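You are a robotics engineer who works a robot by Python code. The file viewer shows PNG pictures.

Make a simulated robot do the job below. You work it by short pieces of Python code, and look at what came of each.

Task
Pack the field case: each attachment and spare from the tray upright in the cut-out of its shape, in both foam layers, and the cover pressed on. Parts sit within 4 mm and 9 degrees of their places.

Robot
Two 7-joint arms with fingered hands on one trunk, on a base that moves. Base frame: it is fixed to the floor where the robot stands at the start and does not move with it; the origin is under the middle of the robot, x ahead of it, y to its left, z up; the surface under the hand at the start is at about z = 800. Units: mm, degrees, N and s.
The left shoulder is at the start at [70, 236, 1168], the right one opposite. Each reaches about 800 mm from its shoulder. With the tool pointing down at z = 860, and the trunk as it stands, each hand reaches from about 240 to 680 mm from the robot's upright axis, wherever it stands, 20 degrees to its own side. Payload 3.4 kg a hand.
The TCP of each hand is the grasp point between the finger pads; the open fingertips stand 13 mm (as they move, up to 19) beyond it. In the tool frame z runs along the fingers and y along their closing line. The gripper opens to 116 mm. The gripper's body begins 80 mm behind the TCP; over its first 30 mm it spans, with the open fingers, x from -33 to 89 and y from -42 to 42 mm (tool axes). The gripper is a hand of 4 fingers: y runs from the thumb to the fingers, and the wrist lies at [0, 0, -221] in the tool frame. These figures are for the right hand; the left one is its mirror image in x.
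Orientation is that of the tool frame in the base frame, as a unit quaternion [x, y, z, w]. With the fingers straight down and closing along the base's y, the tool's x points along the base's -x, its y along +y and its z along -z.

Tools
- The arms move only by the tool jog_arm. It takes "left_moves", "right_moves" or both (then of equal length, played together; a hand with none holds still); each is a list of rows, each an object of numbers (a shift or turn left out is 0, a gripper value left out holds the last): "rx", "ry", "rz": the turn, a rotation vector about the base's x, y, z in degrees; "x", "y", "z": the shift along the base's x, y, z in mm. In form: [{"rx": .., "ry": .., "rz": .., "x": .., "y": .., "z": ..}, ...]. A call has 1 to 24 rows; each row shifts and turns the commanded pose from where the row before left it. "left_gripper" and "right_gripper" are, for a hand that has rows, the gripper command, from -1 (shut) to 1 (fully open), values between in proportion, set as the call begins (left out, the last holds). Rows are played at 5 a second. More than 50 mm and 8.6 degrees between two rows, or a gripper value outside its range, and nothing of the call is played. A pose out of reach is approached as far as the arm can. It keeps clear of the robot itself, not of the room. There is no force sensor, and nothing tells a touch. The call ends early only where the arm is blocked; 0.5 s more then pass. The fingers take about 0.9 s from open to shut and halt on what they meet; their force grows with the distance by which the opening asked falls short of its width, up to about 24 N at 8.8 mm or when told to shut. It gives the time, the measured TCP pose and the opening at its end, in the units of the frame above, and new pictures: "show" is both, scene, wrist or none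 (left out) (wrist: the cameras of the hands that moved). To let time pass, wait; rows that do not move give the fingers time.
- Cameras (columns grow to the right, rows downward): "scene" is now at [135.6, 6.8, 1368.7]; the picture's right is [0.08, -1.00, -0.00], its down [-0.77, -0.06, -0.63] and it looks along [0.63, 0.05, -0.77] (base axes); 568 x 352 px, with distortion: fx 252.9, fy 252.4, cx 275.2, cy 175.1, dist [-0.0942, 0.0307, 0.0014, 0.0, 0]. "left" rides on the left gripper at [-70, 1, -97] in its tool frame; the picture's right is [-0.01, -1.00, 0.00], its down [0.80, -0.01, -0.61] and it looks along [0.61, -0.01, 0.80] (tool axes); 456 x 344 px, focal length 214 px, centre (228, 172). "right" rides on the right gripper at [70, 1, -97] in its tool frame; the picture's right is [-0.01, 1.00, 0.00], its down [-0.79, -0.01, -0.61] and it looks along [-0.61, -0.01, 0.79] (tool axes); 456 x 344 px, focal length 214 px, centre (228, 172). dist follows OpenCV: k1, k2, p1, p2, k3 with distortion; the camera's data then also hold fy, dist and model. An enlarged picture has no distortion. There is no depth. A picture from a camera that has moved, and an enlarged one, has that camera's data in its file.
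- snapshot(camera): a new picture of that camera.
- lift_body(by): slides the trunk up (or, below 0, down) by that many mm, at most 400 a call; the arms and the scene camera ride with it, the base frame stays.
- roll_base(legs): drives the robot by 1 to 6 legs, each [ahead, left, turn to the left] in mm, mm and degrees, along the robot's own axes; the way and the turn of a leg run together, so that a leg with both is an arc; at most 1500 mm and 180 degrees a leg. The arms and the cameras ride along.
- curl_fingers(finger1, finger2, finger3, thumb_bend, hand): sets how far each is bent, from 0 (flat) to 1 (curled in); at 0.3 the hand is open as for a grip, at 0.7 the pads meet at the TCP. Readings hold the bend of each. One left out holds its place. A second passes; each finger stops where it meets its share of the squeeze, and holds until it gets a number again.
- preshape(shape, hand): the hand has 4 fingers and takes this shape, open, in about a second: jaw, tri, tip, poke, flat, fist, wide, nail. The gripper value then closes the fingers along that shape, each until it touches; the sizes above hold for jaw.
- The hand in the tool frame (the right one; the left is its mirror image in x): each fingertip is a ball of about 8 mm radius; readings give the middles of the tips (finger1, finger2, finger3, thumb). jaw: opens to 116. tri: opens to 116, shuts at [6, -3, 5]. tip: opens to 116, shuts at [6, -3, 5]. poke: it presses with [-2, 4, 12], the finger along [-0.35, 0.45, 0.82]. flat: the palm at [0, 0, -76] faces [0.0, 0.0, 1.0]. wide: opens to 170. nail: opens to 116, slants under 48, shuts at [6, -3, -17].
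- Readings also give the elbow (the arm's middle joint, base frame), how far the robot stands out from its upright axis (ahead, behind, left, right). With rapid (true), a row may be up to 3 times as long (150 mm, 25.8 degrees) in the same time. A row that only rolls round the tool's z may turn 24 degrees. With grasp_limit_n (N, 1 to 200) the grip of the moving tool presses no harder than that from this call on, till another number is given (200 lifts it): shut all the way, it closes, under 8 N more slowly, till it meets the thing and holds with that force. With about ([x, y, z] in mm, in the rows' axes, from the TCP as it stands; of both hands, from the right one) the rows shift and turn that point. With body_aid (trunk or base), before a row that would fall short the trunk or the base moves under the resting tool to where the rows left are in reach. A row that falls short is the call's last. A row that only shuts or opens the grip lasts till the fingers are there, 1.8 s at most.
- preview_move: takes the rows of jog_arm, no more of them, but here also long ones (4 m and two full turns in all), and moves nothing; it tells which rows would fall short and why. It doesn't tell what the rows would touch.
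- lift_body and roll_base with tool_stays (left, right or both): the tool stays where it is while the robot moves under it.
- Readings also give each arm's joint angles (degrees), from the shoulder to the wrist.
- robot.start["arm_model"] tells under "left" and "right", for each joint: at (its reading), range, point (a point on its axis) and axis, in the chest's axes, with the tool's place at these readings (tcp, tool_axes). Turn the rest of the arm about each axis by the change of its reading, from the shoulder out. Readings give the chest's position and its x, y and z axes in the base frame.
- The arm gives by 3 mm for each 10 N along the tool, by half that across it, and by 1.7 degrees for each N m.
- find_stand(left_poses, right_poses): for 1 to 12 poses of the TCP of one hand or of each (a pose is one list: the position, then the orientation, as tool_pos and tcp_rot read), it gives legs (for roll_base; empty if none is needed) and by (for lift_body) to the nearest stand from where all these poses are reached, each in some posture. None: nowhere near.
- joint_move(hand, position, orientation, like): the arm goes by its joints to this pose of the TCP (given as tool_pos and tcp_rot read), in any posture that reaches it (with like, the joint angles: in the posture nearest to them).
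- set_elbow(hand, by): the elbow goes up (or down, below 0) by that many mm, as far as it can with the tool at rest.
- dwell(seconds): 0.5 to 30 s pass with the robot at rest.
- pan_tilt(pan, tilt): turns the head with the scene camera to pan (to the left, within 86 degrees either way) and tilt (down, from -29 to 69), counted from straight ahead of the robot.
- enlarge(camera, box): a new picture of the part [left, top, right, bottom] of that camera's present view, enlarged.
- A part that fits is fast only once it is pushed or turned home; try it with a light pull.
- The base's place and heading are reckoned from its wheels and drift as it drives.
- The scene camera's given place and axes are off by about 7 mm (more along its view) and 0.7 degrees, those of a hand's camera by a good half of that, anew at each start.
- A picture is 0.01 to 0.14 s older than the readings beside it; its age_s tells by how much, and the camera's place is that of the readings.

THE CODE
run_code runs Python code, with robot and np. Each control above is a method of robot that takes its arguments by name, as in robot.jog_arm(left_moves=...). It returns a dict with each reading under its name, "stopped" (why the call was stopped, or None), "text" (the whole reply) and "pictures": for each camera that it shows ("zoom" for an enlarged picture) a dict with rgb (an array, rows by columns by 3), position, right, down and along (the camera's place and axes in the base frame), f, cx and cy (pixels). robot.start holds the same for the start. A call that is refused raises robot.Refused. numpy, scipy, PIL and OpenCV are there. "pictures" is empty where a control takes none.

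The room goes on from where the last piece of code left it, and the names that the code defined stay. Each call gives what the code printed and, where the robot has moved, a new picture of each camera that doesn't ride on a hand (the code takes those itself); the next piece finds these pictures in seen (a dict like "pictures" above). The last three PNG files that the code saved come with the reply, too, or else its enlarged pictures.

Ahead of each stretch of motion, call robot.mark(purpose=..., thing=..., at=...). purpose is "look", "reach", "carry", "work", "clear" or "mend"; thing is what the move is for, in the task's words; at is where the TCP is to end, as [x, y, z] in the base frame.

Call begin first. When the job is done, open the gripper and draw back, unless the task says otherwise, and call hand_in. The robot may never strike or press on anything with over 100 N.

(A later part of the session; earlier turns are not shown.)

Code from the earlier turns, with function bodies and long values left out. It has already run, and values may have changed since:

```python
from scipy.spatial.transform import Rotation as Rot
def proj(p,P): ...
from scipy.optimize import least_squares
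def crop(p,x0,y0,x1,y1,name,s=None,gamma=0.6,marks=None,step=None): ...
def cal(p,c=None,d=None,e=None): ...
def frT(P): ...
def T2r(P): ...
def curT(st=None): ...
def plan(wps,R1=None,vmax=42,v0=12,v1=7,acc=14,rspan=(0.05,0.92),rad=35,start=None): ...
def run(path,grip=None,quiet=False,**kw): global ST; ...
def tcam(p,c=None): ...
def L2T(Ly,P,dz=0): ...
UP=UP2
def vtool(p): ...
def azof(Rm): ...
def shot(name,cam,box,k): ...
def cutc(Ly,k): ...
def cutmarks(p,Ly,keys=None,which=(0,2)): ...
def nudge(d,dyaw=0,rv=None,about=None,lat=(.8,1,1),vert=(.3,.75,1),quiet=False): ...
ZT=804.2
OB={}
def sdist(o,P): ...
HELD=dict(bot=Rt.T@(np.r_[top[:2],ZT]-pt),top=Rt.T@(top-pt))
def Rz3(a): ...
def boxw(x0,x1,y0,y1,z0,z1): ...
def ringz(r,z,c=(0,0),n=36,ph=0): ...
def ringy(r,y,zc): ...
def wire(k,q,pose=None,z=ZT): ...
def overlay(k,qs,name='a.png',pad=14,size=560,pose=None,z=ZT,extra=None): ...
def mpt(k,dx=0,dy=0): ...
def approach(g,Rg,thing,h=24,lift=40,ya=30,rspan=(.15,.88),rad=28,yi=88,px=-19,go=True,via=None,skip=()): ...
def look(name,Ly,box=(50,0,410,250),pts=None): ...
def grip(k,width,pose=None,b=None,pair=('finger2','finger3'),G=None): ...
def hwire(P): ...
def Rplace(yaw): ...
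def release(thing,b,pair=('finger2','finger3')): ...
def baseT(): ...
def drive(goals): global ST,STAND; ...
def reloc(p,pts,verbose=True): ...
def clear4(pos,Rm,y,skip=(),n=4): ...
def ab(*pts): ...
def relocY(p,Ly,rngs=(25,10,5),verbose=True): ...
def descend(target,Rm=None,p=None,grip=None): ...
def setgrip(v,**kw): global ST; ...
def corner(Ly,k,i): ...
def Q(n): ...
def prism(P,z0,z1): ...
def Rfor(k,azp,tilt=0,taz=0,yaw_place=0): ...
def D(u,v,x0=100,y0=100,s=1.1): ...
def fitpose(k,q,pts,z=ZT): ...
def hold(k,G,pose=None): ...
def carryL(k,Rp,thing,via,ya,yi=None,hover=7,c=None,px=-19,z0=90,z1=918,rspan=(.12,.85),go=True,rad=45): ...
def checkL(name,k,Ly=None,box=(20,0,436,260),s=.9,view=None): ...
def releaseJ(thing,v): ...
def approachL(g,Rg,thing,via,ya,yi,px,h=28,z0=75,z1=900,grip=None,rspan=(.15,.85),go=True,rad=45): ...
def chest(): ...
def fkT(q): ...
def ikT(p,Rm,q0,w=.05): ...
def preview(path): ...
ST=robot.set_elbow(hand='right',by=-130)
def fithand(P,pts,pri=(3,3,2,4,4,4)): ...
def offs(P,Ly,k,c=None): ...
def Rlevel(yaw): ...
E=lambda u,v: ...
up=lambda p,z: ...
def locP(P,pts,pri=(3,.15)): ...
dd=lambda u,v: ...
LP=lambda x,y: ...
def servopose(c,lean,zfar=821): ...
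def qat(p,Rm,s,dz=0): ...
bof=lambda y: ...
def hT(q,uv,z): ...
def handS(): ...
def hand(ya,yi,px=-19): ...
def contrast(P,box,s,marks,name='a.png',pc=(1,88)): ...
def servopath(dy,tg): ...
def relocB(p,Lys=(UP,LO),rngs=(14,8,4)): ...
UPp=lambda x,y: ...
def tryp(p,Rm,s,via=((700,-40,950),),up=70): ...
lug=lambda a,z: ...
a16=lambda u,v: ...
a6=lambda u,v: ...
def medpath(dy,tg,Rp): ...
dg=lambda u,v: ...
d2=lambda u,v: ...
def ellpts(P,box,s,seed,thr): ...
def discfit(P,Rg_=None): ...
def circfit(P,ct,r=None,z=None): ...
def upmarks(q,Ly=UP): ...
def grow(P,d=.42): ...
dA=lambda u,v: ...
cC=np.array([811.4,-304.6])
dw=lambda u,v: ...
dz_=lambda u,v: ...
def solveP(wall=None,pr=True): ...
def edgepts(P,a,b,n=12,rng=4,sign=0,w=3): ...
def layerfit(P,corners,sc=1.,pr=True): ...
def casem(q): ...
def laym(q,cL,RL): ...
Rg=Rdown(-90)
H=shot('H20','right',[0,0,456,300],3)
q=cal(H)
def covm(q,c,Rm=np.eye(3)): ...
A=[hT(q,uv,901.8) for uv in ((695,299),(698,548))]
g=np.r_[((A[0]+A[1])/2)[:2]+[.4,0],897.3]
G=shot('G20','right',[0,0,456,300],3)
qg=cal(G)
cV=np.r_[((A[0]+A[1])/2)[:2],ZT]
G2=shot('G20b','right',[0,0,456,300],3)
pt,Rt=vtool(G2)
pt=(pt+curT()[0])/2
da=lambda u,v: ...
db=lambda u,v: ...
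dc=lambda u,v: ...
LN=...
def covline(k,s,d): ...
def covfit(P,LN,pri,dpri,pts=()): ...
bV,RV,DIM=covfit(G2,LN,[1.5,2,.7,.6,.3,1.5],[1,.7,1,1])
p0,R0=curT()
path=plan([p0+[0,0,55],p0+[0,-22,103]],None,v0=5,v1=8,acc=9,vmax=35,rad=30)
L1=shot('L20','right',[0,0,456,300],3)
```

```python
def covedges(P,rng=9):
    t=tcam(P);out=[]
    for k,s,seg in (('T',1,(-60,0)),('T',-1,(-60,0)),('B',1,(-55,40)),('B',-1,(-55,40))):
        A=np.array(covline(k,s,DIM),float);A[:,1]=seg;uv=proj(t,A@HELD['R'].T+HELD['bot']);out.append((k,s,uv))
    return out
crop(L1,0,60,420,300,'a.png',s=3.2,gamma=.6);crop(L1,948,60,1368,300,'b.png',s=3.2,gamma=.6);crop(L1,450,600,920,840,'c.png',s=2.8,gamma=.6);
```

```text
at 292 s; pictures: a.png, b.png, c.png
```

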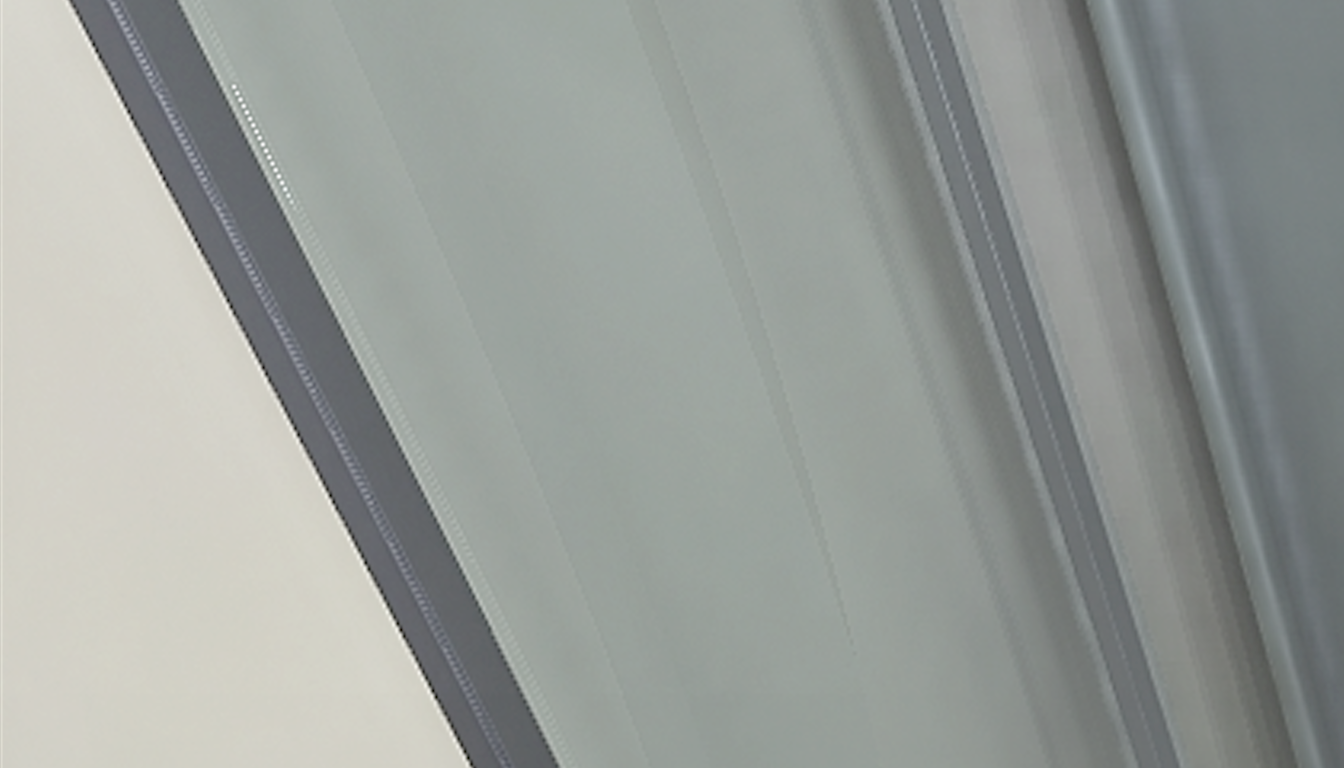

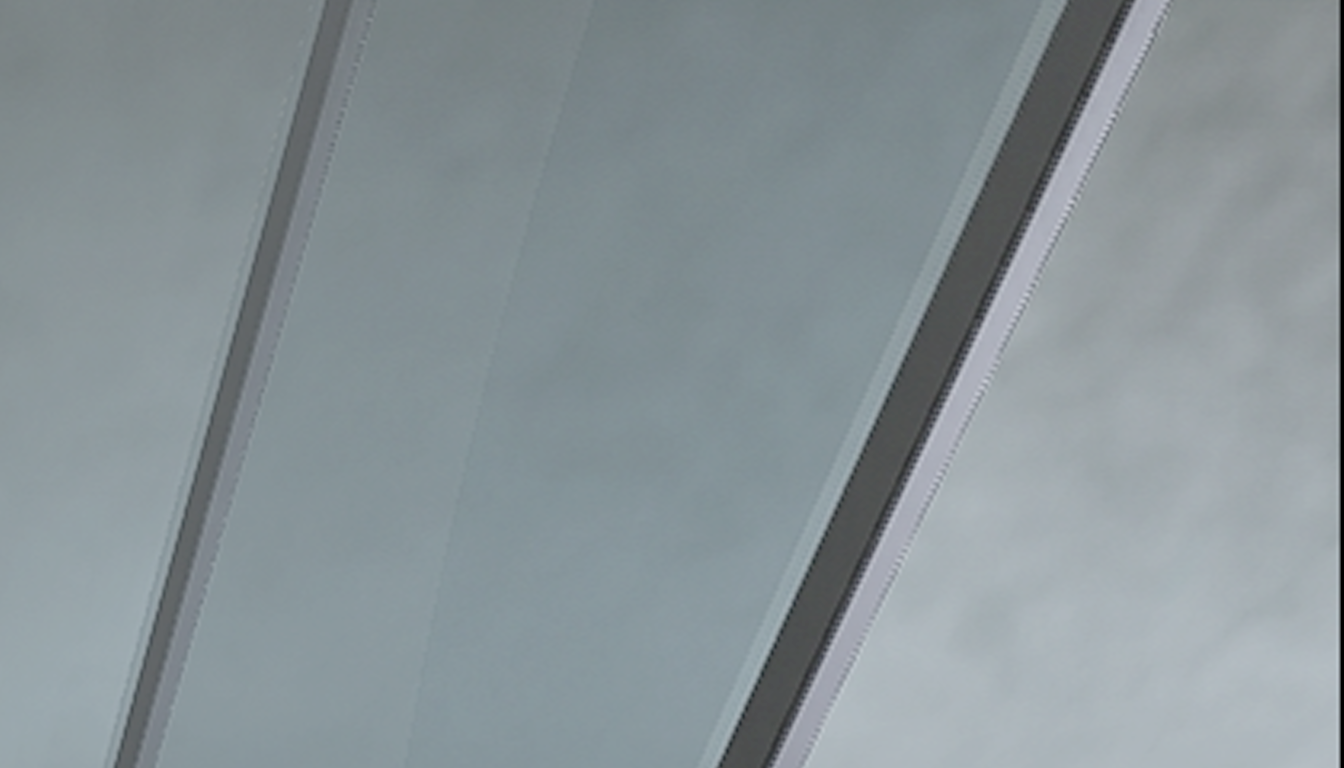

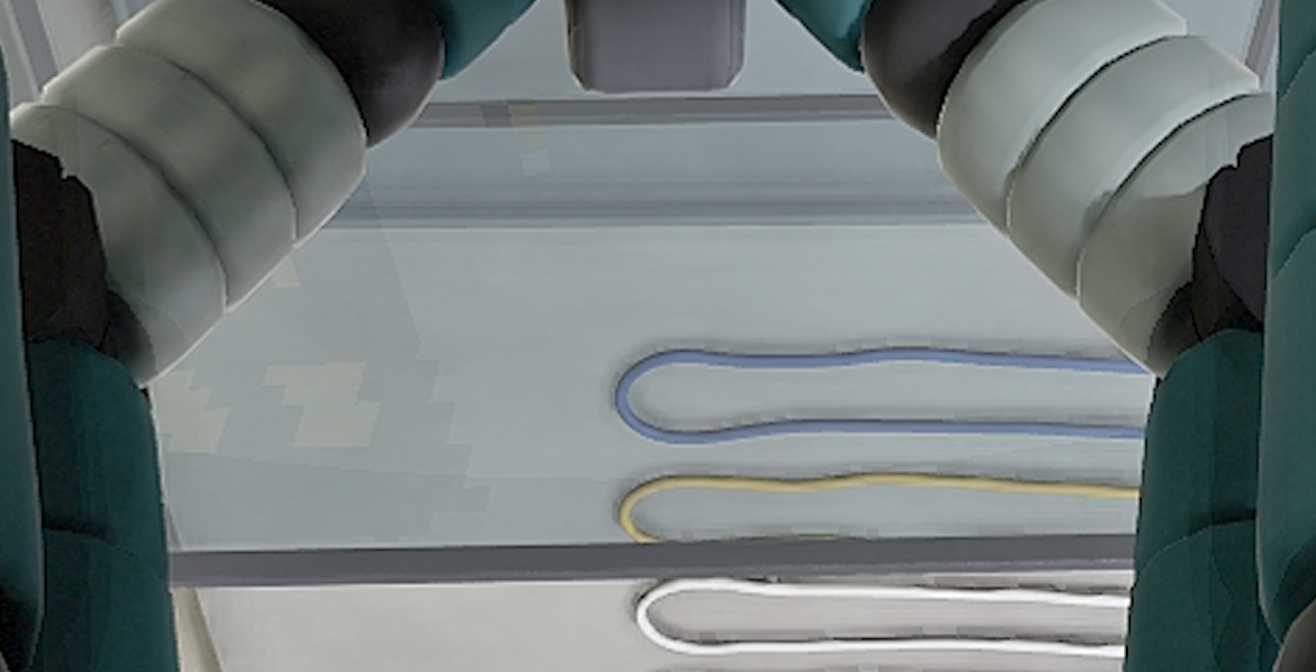

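```python
da=lambda u,v:D(u,v,0,60,3.2);db=lambda u,v:D(u,v,948,60,3.2);dc=lambda u,v:D(u,v,450,600,2.8)
LN=[('T',1,[da(69,0),da(473,768)]),('T',-1,[db(1172,0),db(808,768)]),('B',1,[da(951,0),da(1188,768)]),('B',-1,[db(316,0),db(107,768)]),('TE',0,[dc(175,588),dc(1130,570)]),('BE',0,[dc(430,104),dc(880,95)])]
bV,RV,_=covfit(L1,LN,[1,1.5,1,2,1,1.5],[.05,.05,.05,.2]);HELD['bot'],HELD['R']=bV,RV
Rp=Rplace(0);print(bV,azof(Rp),np.degrees(Rp[:2,2]))
tgt=np.r_[cC,871]-Rp@bV;p0,R0=curT();print(tgt)
path=plan([np.r_[tgt[:2],1000],tgt],Rp,v0=8,v1=3,acc=8,vmax=38,rad=22,rspan=(.05,.7));preview(path+[(tgt-[0,0,72],Rp)])
ring=np.array([[x,y,0] for x in (-94,94) for y in np.linspace(-142,142,41)]+[[x,y,0] for y in (-142,142) for x in np.linspace(-94,94,31)])
print([round(min(sdist(o,p+Rm@bV+ring).min() for o in OB.values())) for p,Rm in path])
robot.mark(purpose='carry',thing='cover',at=T2r(tgt-[0,0,59]).tolist());run(path)
P=shot('C20','right',[0,0,456,300],3);P['e']=np.zeros(6);q=cal(P)
UC=dict(UP);UC['c']=np.array([cC[0]-.1,cC[1]+.1,861.2])
crop(P,0,0,1368,900,'a.png',s=1,gamma=.7,marks=cutmarks(P,UC,which=(0,))+[np.array([u]) for *_,E_ in LN for u in E_]);
SG3=shot('S9I','scene',[358,70,386,128],6);crop(SG3,0,0,260,351,'b.png',s=2.8,gamma=.5);print(vtool(P)[0])
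```

```text
cover in hand [-0.34 -0.12 -0.27  0.79  0.39  0.56] dims [ 96.03 143.95  77.35   3.5 ] res [-0.1  0.4 -0.5  1.  -0.2 -0.8  0.2 -0.2 -1.2 -0.5  0.9  0.8]
[-1.8 -1.1 93.3] -90.23224482352936 [-0.6  0.2]
[ 811.3 -306.7  964.3]
16 rows; every row is in reach
[59, 59, 59, 46, 30, 29, 26, 24, 27, 29, 30, 28, 16, 13, 11]
t 295.9 tcp [ 812.8 -309.4  965.1] az -89.9 zaxis [-0.5  0.5] gap 11.5 bend [0.68, 0.68, 0.68, 0.66] stopped None
 tips tool [[18.6, 12.1, 3.6], [-18.9, 12.1, 3.7], [-19.3, -11.7, 4.0], [18.1, -11.9, 3.6]] q [69.1, 141.4, -91.6, 66.2, -68.3, 83.7, 12.8]
 err [ 1.5 -2.7  0.8] [ 0.3 -0.1  0.3]
[ 812.9 -308.4  964.5]
at 296 s; pictures: scene, a.png, b.png
```

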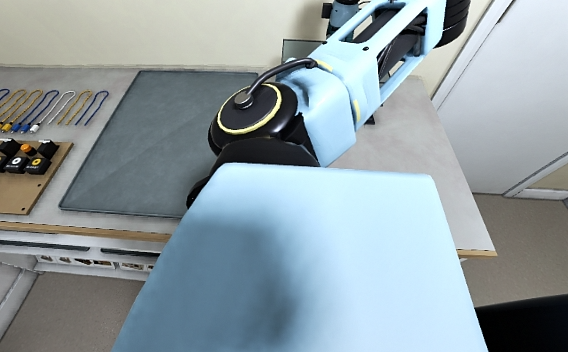

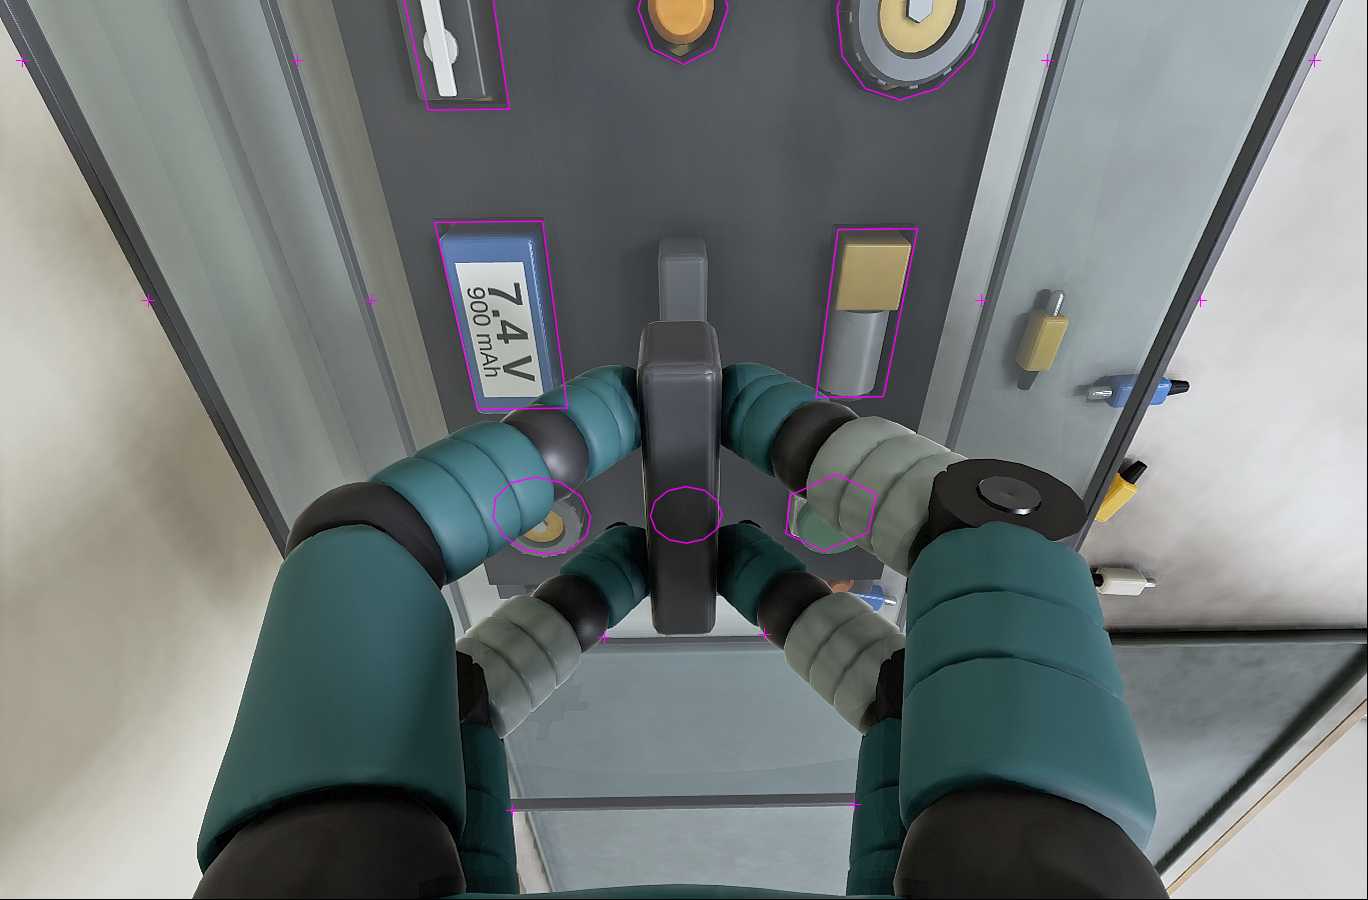

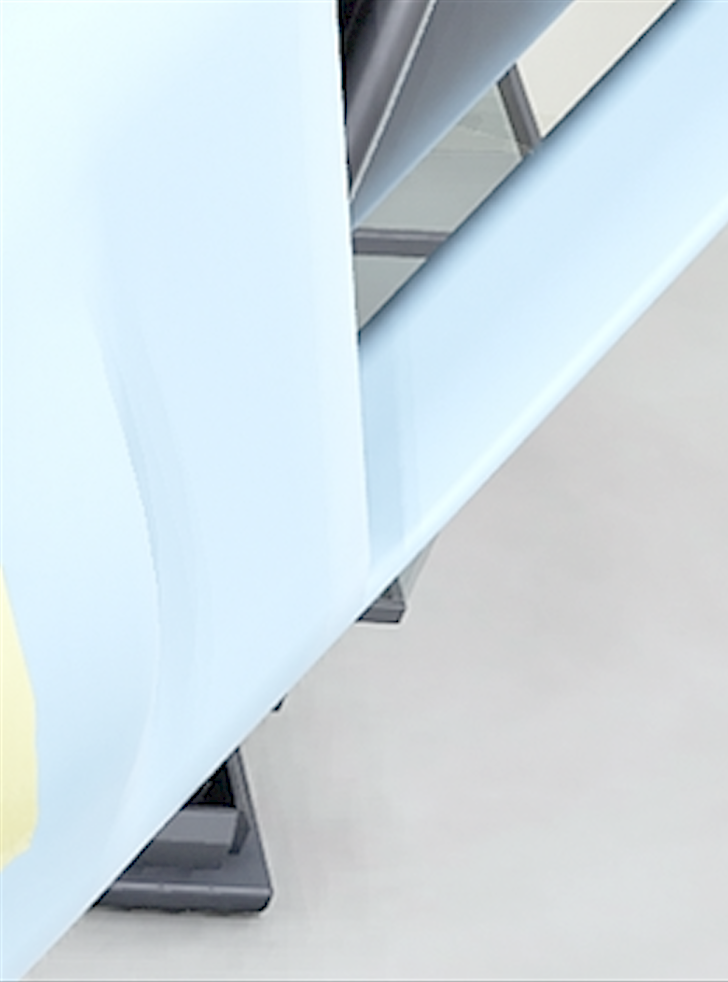

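```python
PZ=shot('C20z','right',[110,0,350,215],6);PZ['e']=np.zeros(6);q=cal(PZ)
CL=[(69.3,-58.8),(46.6,-58.8),(74.4,-31.5),(41.7,-31.5),(-45.4,-28.3),(-70.1,-28.3),(-70.1,28.3),(.1,-68.3),(87,119.7),(-86.8,119.7)]
contrast(PZ,(0,0,1440,1290),.9,[proj(q,frT(L2T(UC,a))) for a in CL],pc=(3,62))
```

```text
at 296 s; pictures: a.png
```

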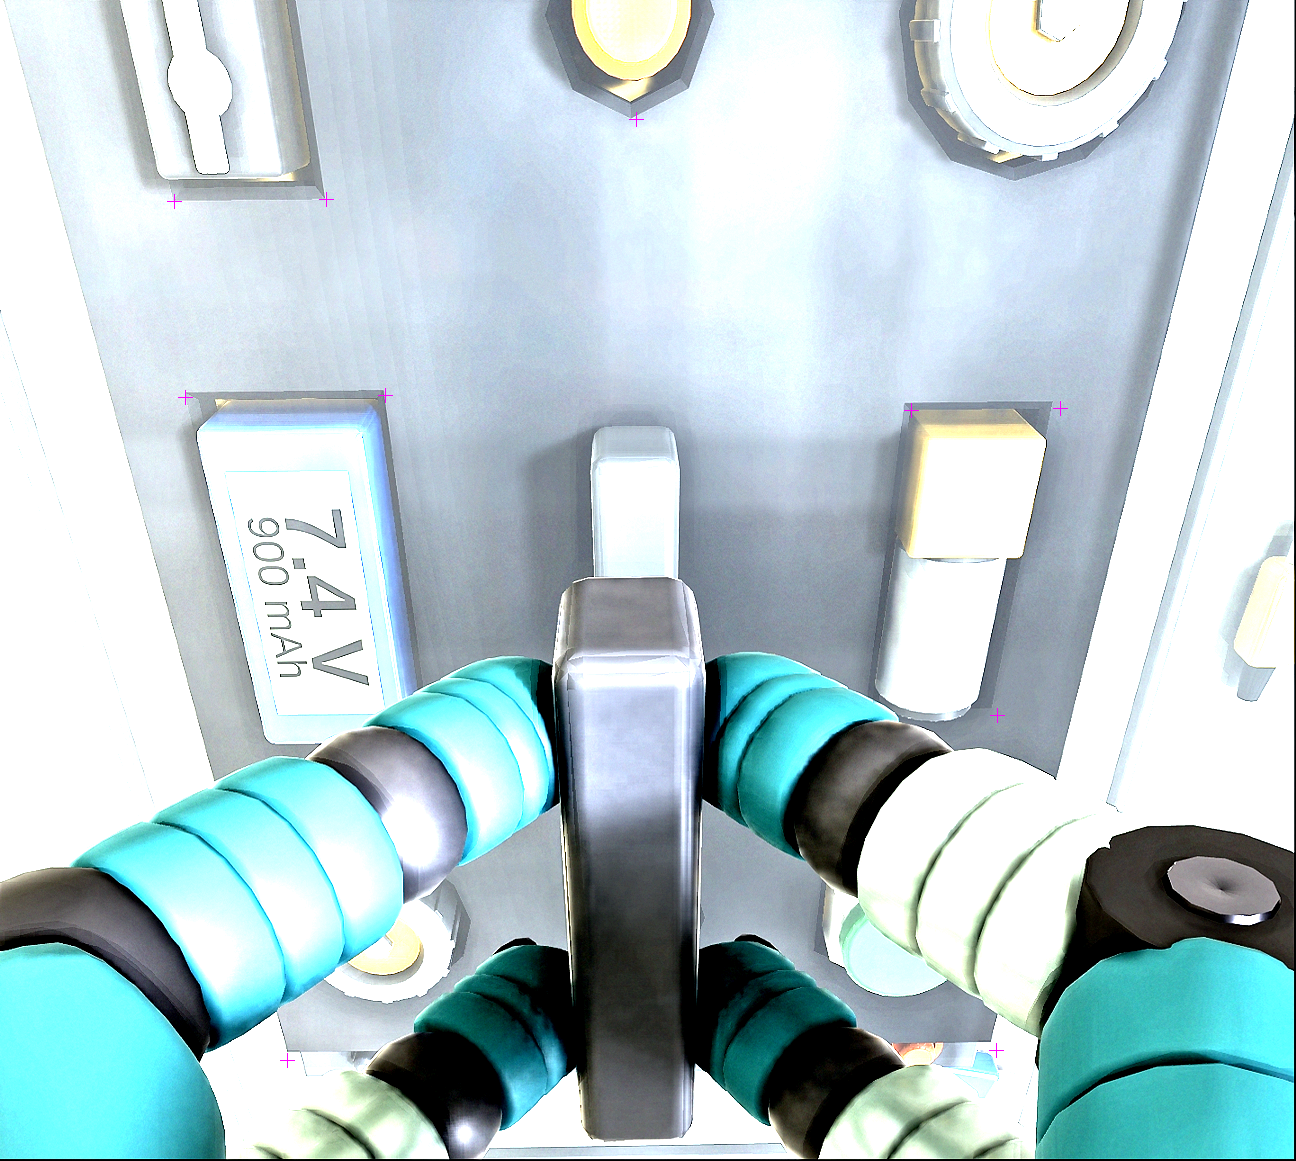

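```python
pk=[(175,199),(326,197),(185,393),(384,391),(904,404),(1053,402),(991,709),(633,117),(287,1052),(991,1040)]
locP(PZ,[(L2T(UC,a)[0],(u/.9,v/.9)) for a,(u,v) in zip(CL,pk)],pri=(2,.2));P['e']=PZ['e'].copy()
pt,Rt=vtool(PZ);cb,Rb=pt+Rt@bV,Rt@RV;print('cover bottom centre - case',cb-np.r_[cC,0],'yaw %.2f'%azof(Rb),'tilt',np.degrees(Rb[:2,2]))
SG3['e']=np.zeros(6);qs=cal(SG3)
m=[proj(qs,frT(w@Rb.T+cb)) for w in boxw(-96,-60,-144,-110,0,77.3)]+casem(qs)[2:]
crop(SG3,40,150,220,351,'b.png',s=4.8,gamma=.5,marks=m);
```

```text
e [ 0.2  1.1 -2.1 -0.1  0.1  0.1] res [ 0.1 -0.5 -0.6 -0.1  1.2 -0.2 -0.4 -0.6  1.5  0.8 -1.   1.   0.  -1.4 -0.9 -0.1  0.4  0.3  0.4  1.7]
vision tcp [ 812.6 -308.5  967. ] az -89.9
cover bottom centre - case [  1.4  -1.1 873.7] yaw 0.30 tilt [-0.  -0.4]
at 296 s; pictures: b.png
```

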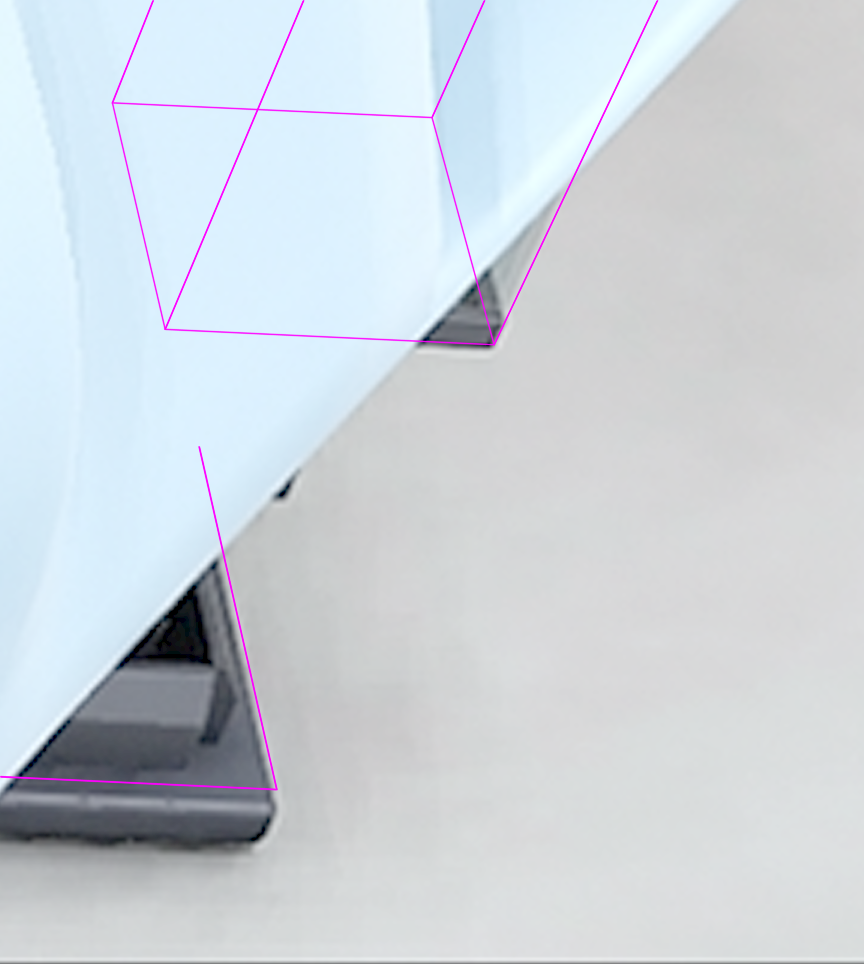

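```python
nudge([-1.5,1.2,-49],rv=np.radians([-.35,0,-.3]),about=Rt@bV,lat=(.6,1,1,1,1,1),vert=(.08,.22,.47,.72,.9,1))
PZ2=shot('C20z2','right',[60,0,400,260],4);PZ2['e']=PZ['e'].copy();q=cal(PZ2,e=PZ2['e'])
contrast(PZ2,(0,0,1360,1040),1,[proj(q,frT(L2T(UC,a))) for a in CL],pc=(3,70))
SG3=shot('S9I2','scene',[358,85,386,128],6);crop(SG3,0,70,200,280,'b.png',s=4.5,gamma=.5);print(vtool(PZ2)[0])
```

```text
t 298.4 tcp [ 811.3 -306.4  917.9] az -90.4 zaxis [-0.6 -0. ] gap 11.5 bend [0.68, 0.68, 0.68, 0.66] stopped None
 tips tool [[18.6, 12.1, 3.6], [-18.9, 12.1, 3.7], [-19.3, -11.7, 4.0], [18.1, -11.9, 3.6]] q [72.6, 140.5, -98.5, 68.4, -69.7, 77.6, 14.7]
 err [0.  1.2 1.8] [-0.1  0.1 -0.2]
[ 811.5 -306.2  919.8]
at 298 s; pictures: scene, a.png, b.png
```

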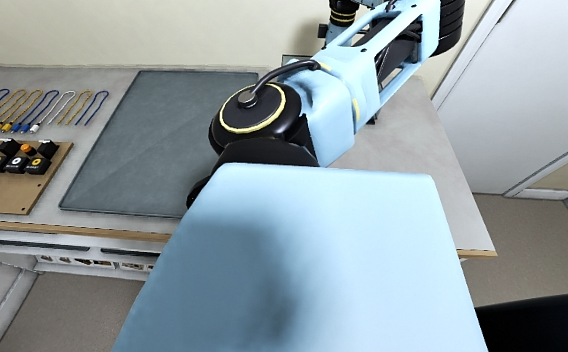

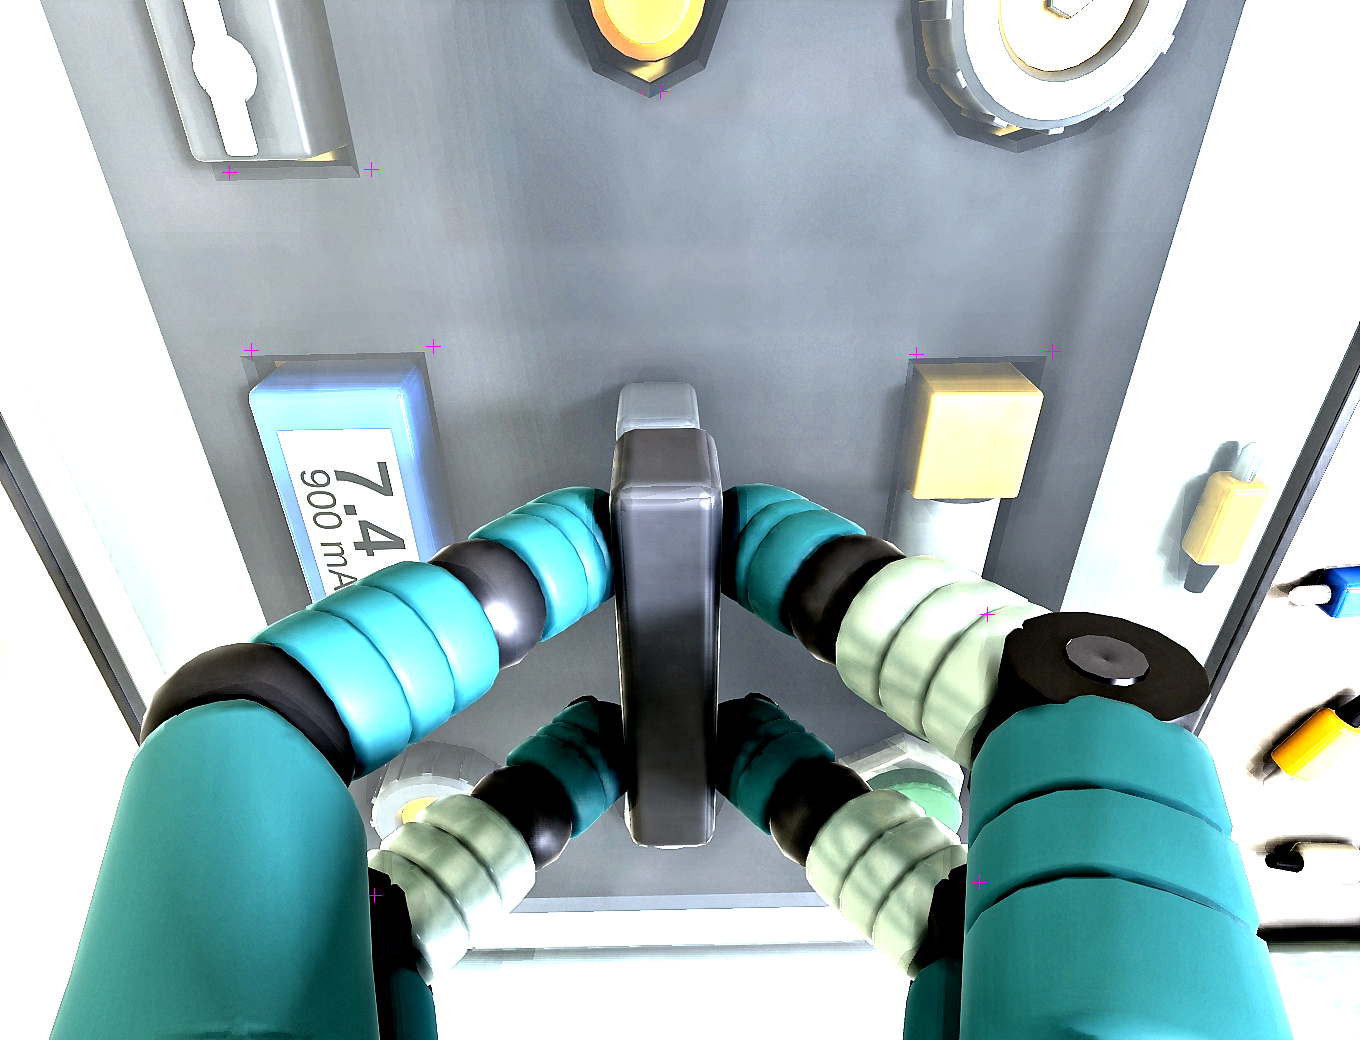

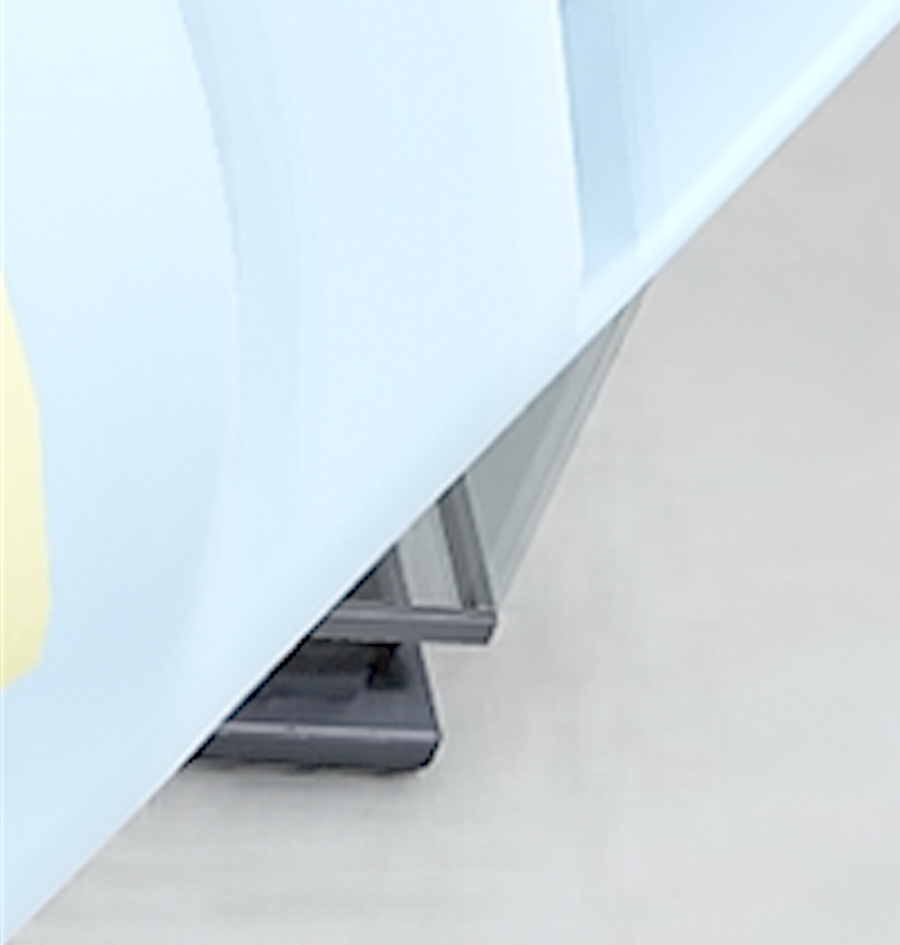

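```python
pk=[(217,180),(359,177),(241,357),(424,352),(909,359),(1047,356),None,(652,97)]
locP(PZ2,[(L2T(UC,a)[0],u) for a,u in zip(CL,pk) if u]+[(L2T(UC,(-58,-60))[0],(1018,153))],pri=(2,.2))
pt,Rt=vtool(PZ2);cb,Rb=pt+Rt@bV,Rt@RV;print('cover bottom centre - case',cb-np.r_[cC,0],'yaw %.2f'%azof(Rb),'tilt',np.degrees(Rb[:2,2]))
P=shot('C20b','right',[0,0,456,300],3);P['e']=PZ2['e'].copy()
crop(P,0,0,1368,900,'a.png',s=1,gamma=.7,marks=[np.array([u]) for *_,E_ in LN for u in E_]);
SG3['e']=np.zeros(6);qs=cal(SG3)
print('cover corner',(proj(qs,frT((np.array([-96,-144,0])@Rb.T+cb)[None]))[0]-[0,70])*4.5,'seen (487,645)')
for z in (811.3,809,800.5): print('case corner',z,(proj(qs,frT(np.array([[cC[0]-96,cC[1]-144,z]])))[0]-[0,70])*4.5,'seen top (440,733) bottom (428,772)')
```

```text
e [ 1.7  0.  -1.2  0.   0.   0.1] res [ 0.3 -0.5  1.  -0.8 -0.2 -0.1  0.1  0.7  0.3  0.9 -1.1  0.7 -1.7  0.   1.2 -0.7]
vision tcp [ 810.1 -306.7  918.3] az -90.5
cover bottom centre - case [ -1.3  -0.3 825. ] yaw -0.27 tilt [0.  0.2]
cover corner [488.8 639.7] seen (487,645)
case corner 811.3 [445.9 717.3] seen top (440,733) bottom (428,772)
case corner 809 [439.3 731.5] seen top (440,733) bottom (428,772)
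case corner 800.5 [415.2 783.5] seen top (440,733) bottom (428,772)
at 298 s; pictures: a.png
```

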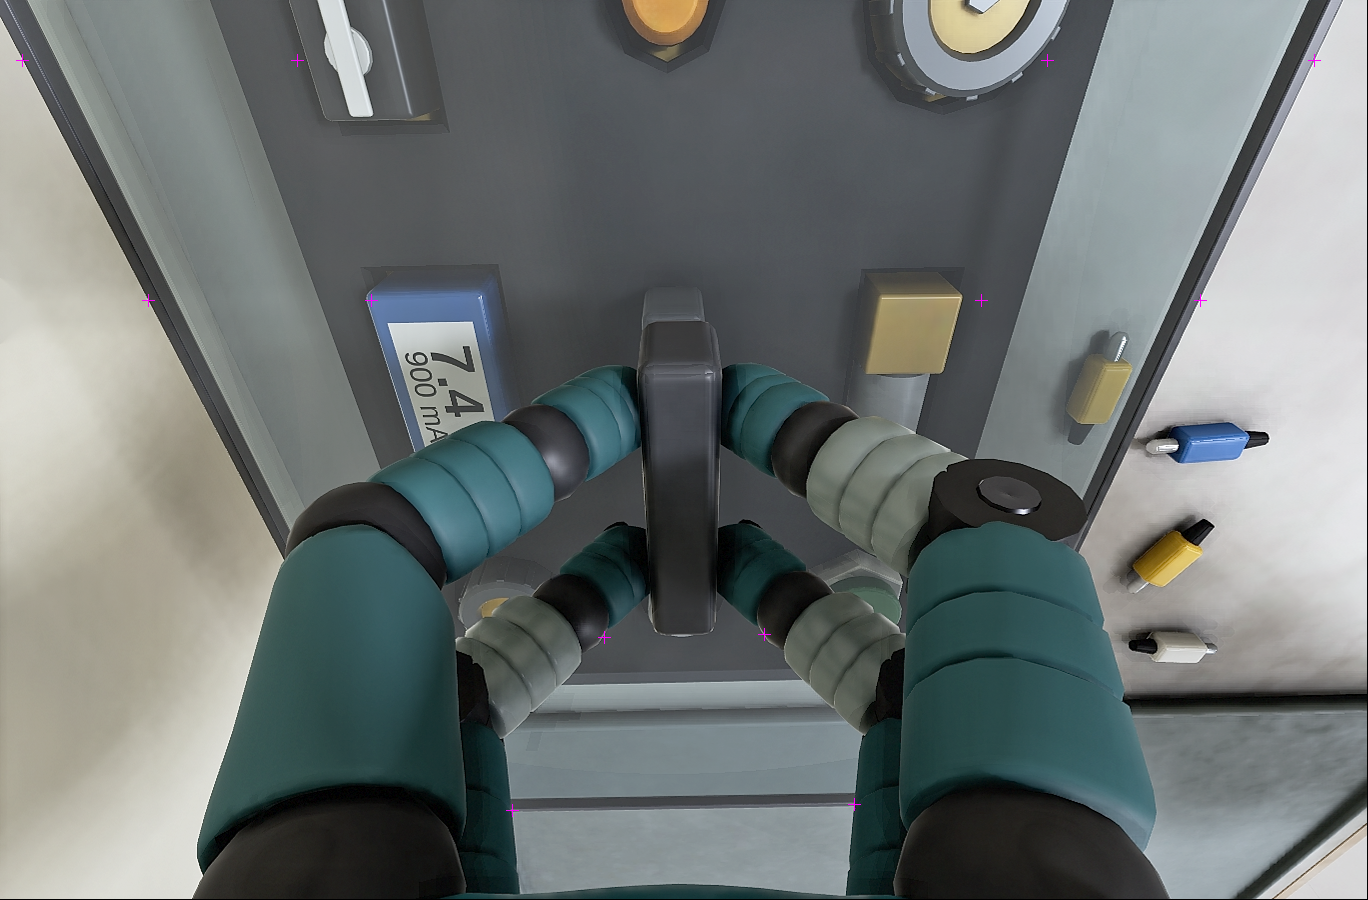

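```python
nudge([1.1,.3,-14],rv=np.radians([.1,0,.22]),about=Rt@bV,lat=(.8,1,1,1,1),vert=(.12,.3,.55,.8,1))
P=shot('C20c','right',[0,0,456,300],3);P['e']=PZ2['e'].copy()
crop(P,0,0,1368,900,'a.png',s=1,gamma=.7,marks=[np.array([u]) for *_,E_ in LN for u in E_]);
SG3=shot('S9I3','scene',[358,85,386,128],6);crop(SG3,0,70,200,280,'b.png',s=4.5,gamma=.5);print(vtool(P)[0])
```

```text
t 300.0 tcp [ 813.3 -304.1  902. ] az -90.4 zaxis [-0.5 -0. ] gap 11.5 bend [0.68, 0.68, 0.68, 0.66] stopped None
 tips tool [[18.6, 12.1, 3.6], [-18.9, 12.1, 3.7], [-19.3, -11.7, 4.0], [18.1, -11.9, 3.6]] q [73.8, 139.5, -100.6, 67.8, -69.9, 76.0, 14.6]
 err [ 0.9  2.2 -1.9] [-0.1 -0.2 -0.2]
[ 811.4 -305.3  903.4]
at 300 s; pictures: scene, a.png, b.png
```

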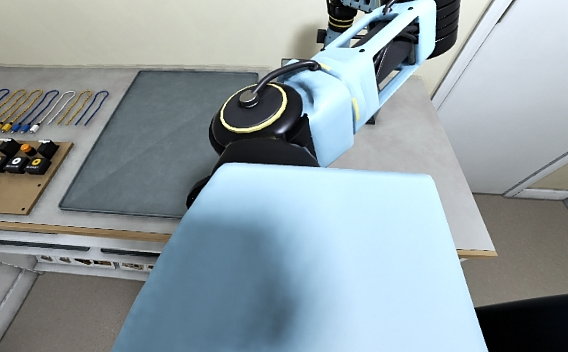

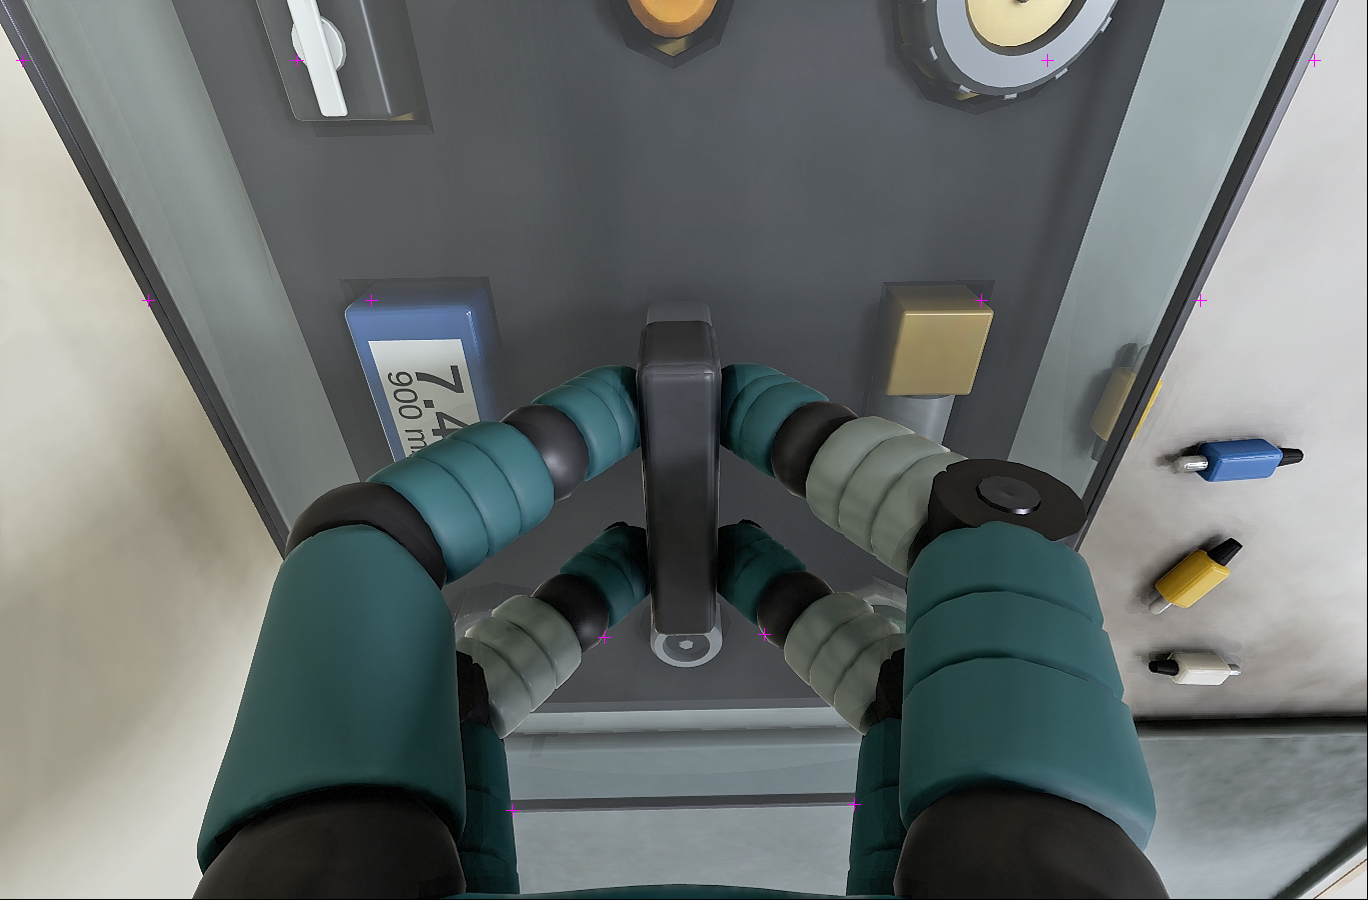

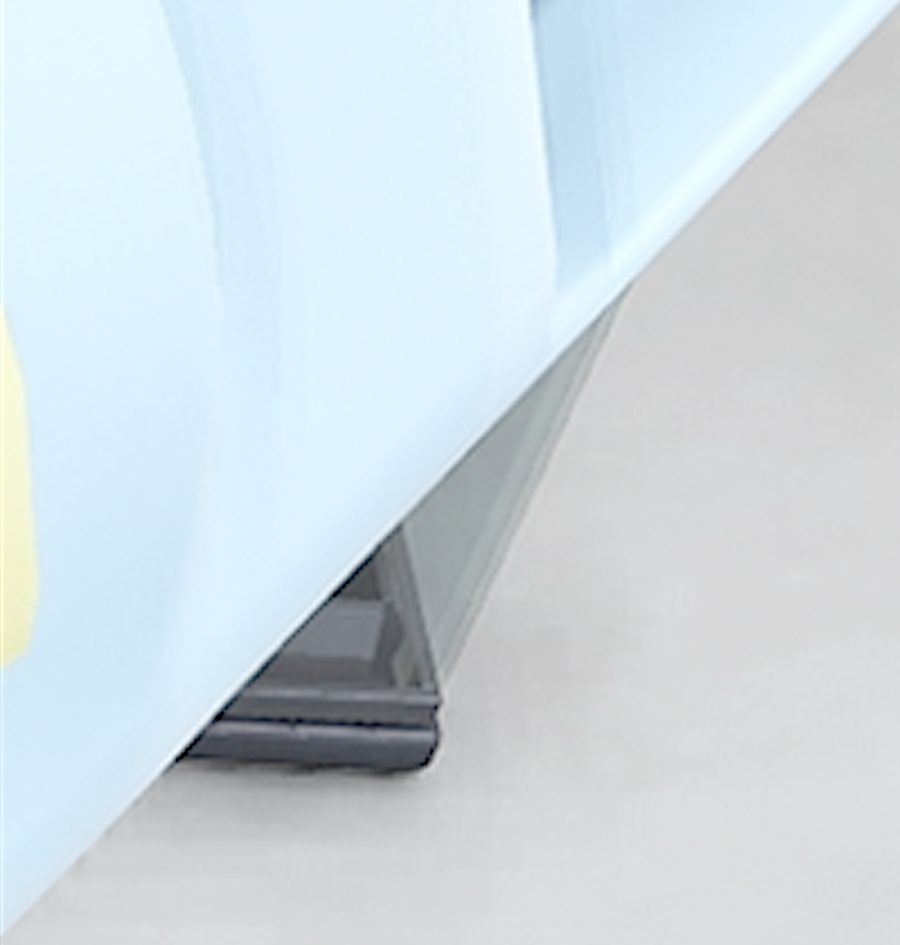

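```python
robot.mark(purpose='work',thing='cover',at=T2r(curT()[0]-[0,0,3]).tolist())
z0=curT()[0][2]
nudge([0,0,-10.5],lat=(0,0,0,0,0),vert=(.25,.5,.75,1,1))
P=shot('C20d','right',[0,0,456,300],3);P['e']=PZ2['e'].copy()
crop(P,0,0,1368,900,'a.png',s=1,gamma=.7,marks=[np.array([u]) for *_,E_ in LN for u in E_]);
SG3=shot('S9I4','scene',[358,85,386,128],6);crop(SG3,0,70,200,280,'b.png',s=4.5,gamma=.5);print(vtool(P)[0],'went down',z0-curT()[0][2])
```

```text
t 301.2 tcp [ 812.1 -303.5  902. ] az -90.6 zaxis [-0.2 -0. ] gap 11.5 bend [0.68, 0.68, 0.68, 0.66] stopped None
 tips tool [[19.2, 11.1, 3.2], [-18.9, 12.1, 3.7], [-19.3, -11.7, 4.0], [18.1, -11.9, 3.6]] q [74.2, 139.2, -101.2, 67.6, -70.0, 75.3, 14.7]
 err [-1.3  0.5 10.5] [ 0.  -0.3 -0.2]
[ 810.4 -304.8  902.4] went down 0.0
at 301 s; pictures: scene, a.png, b.png
```

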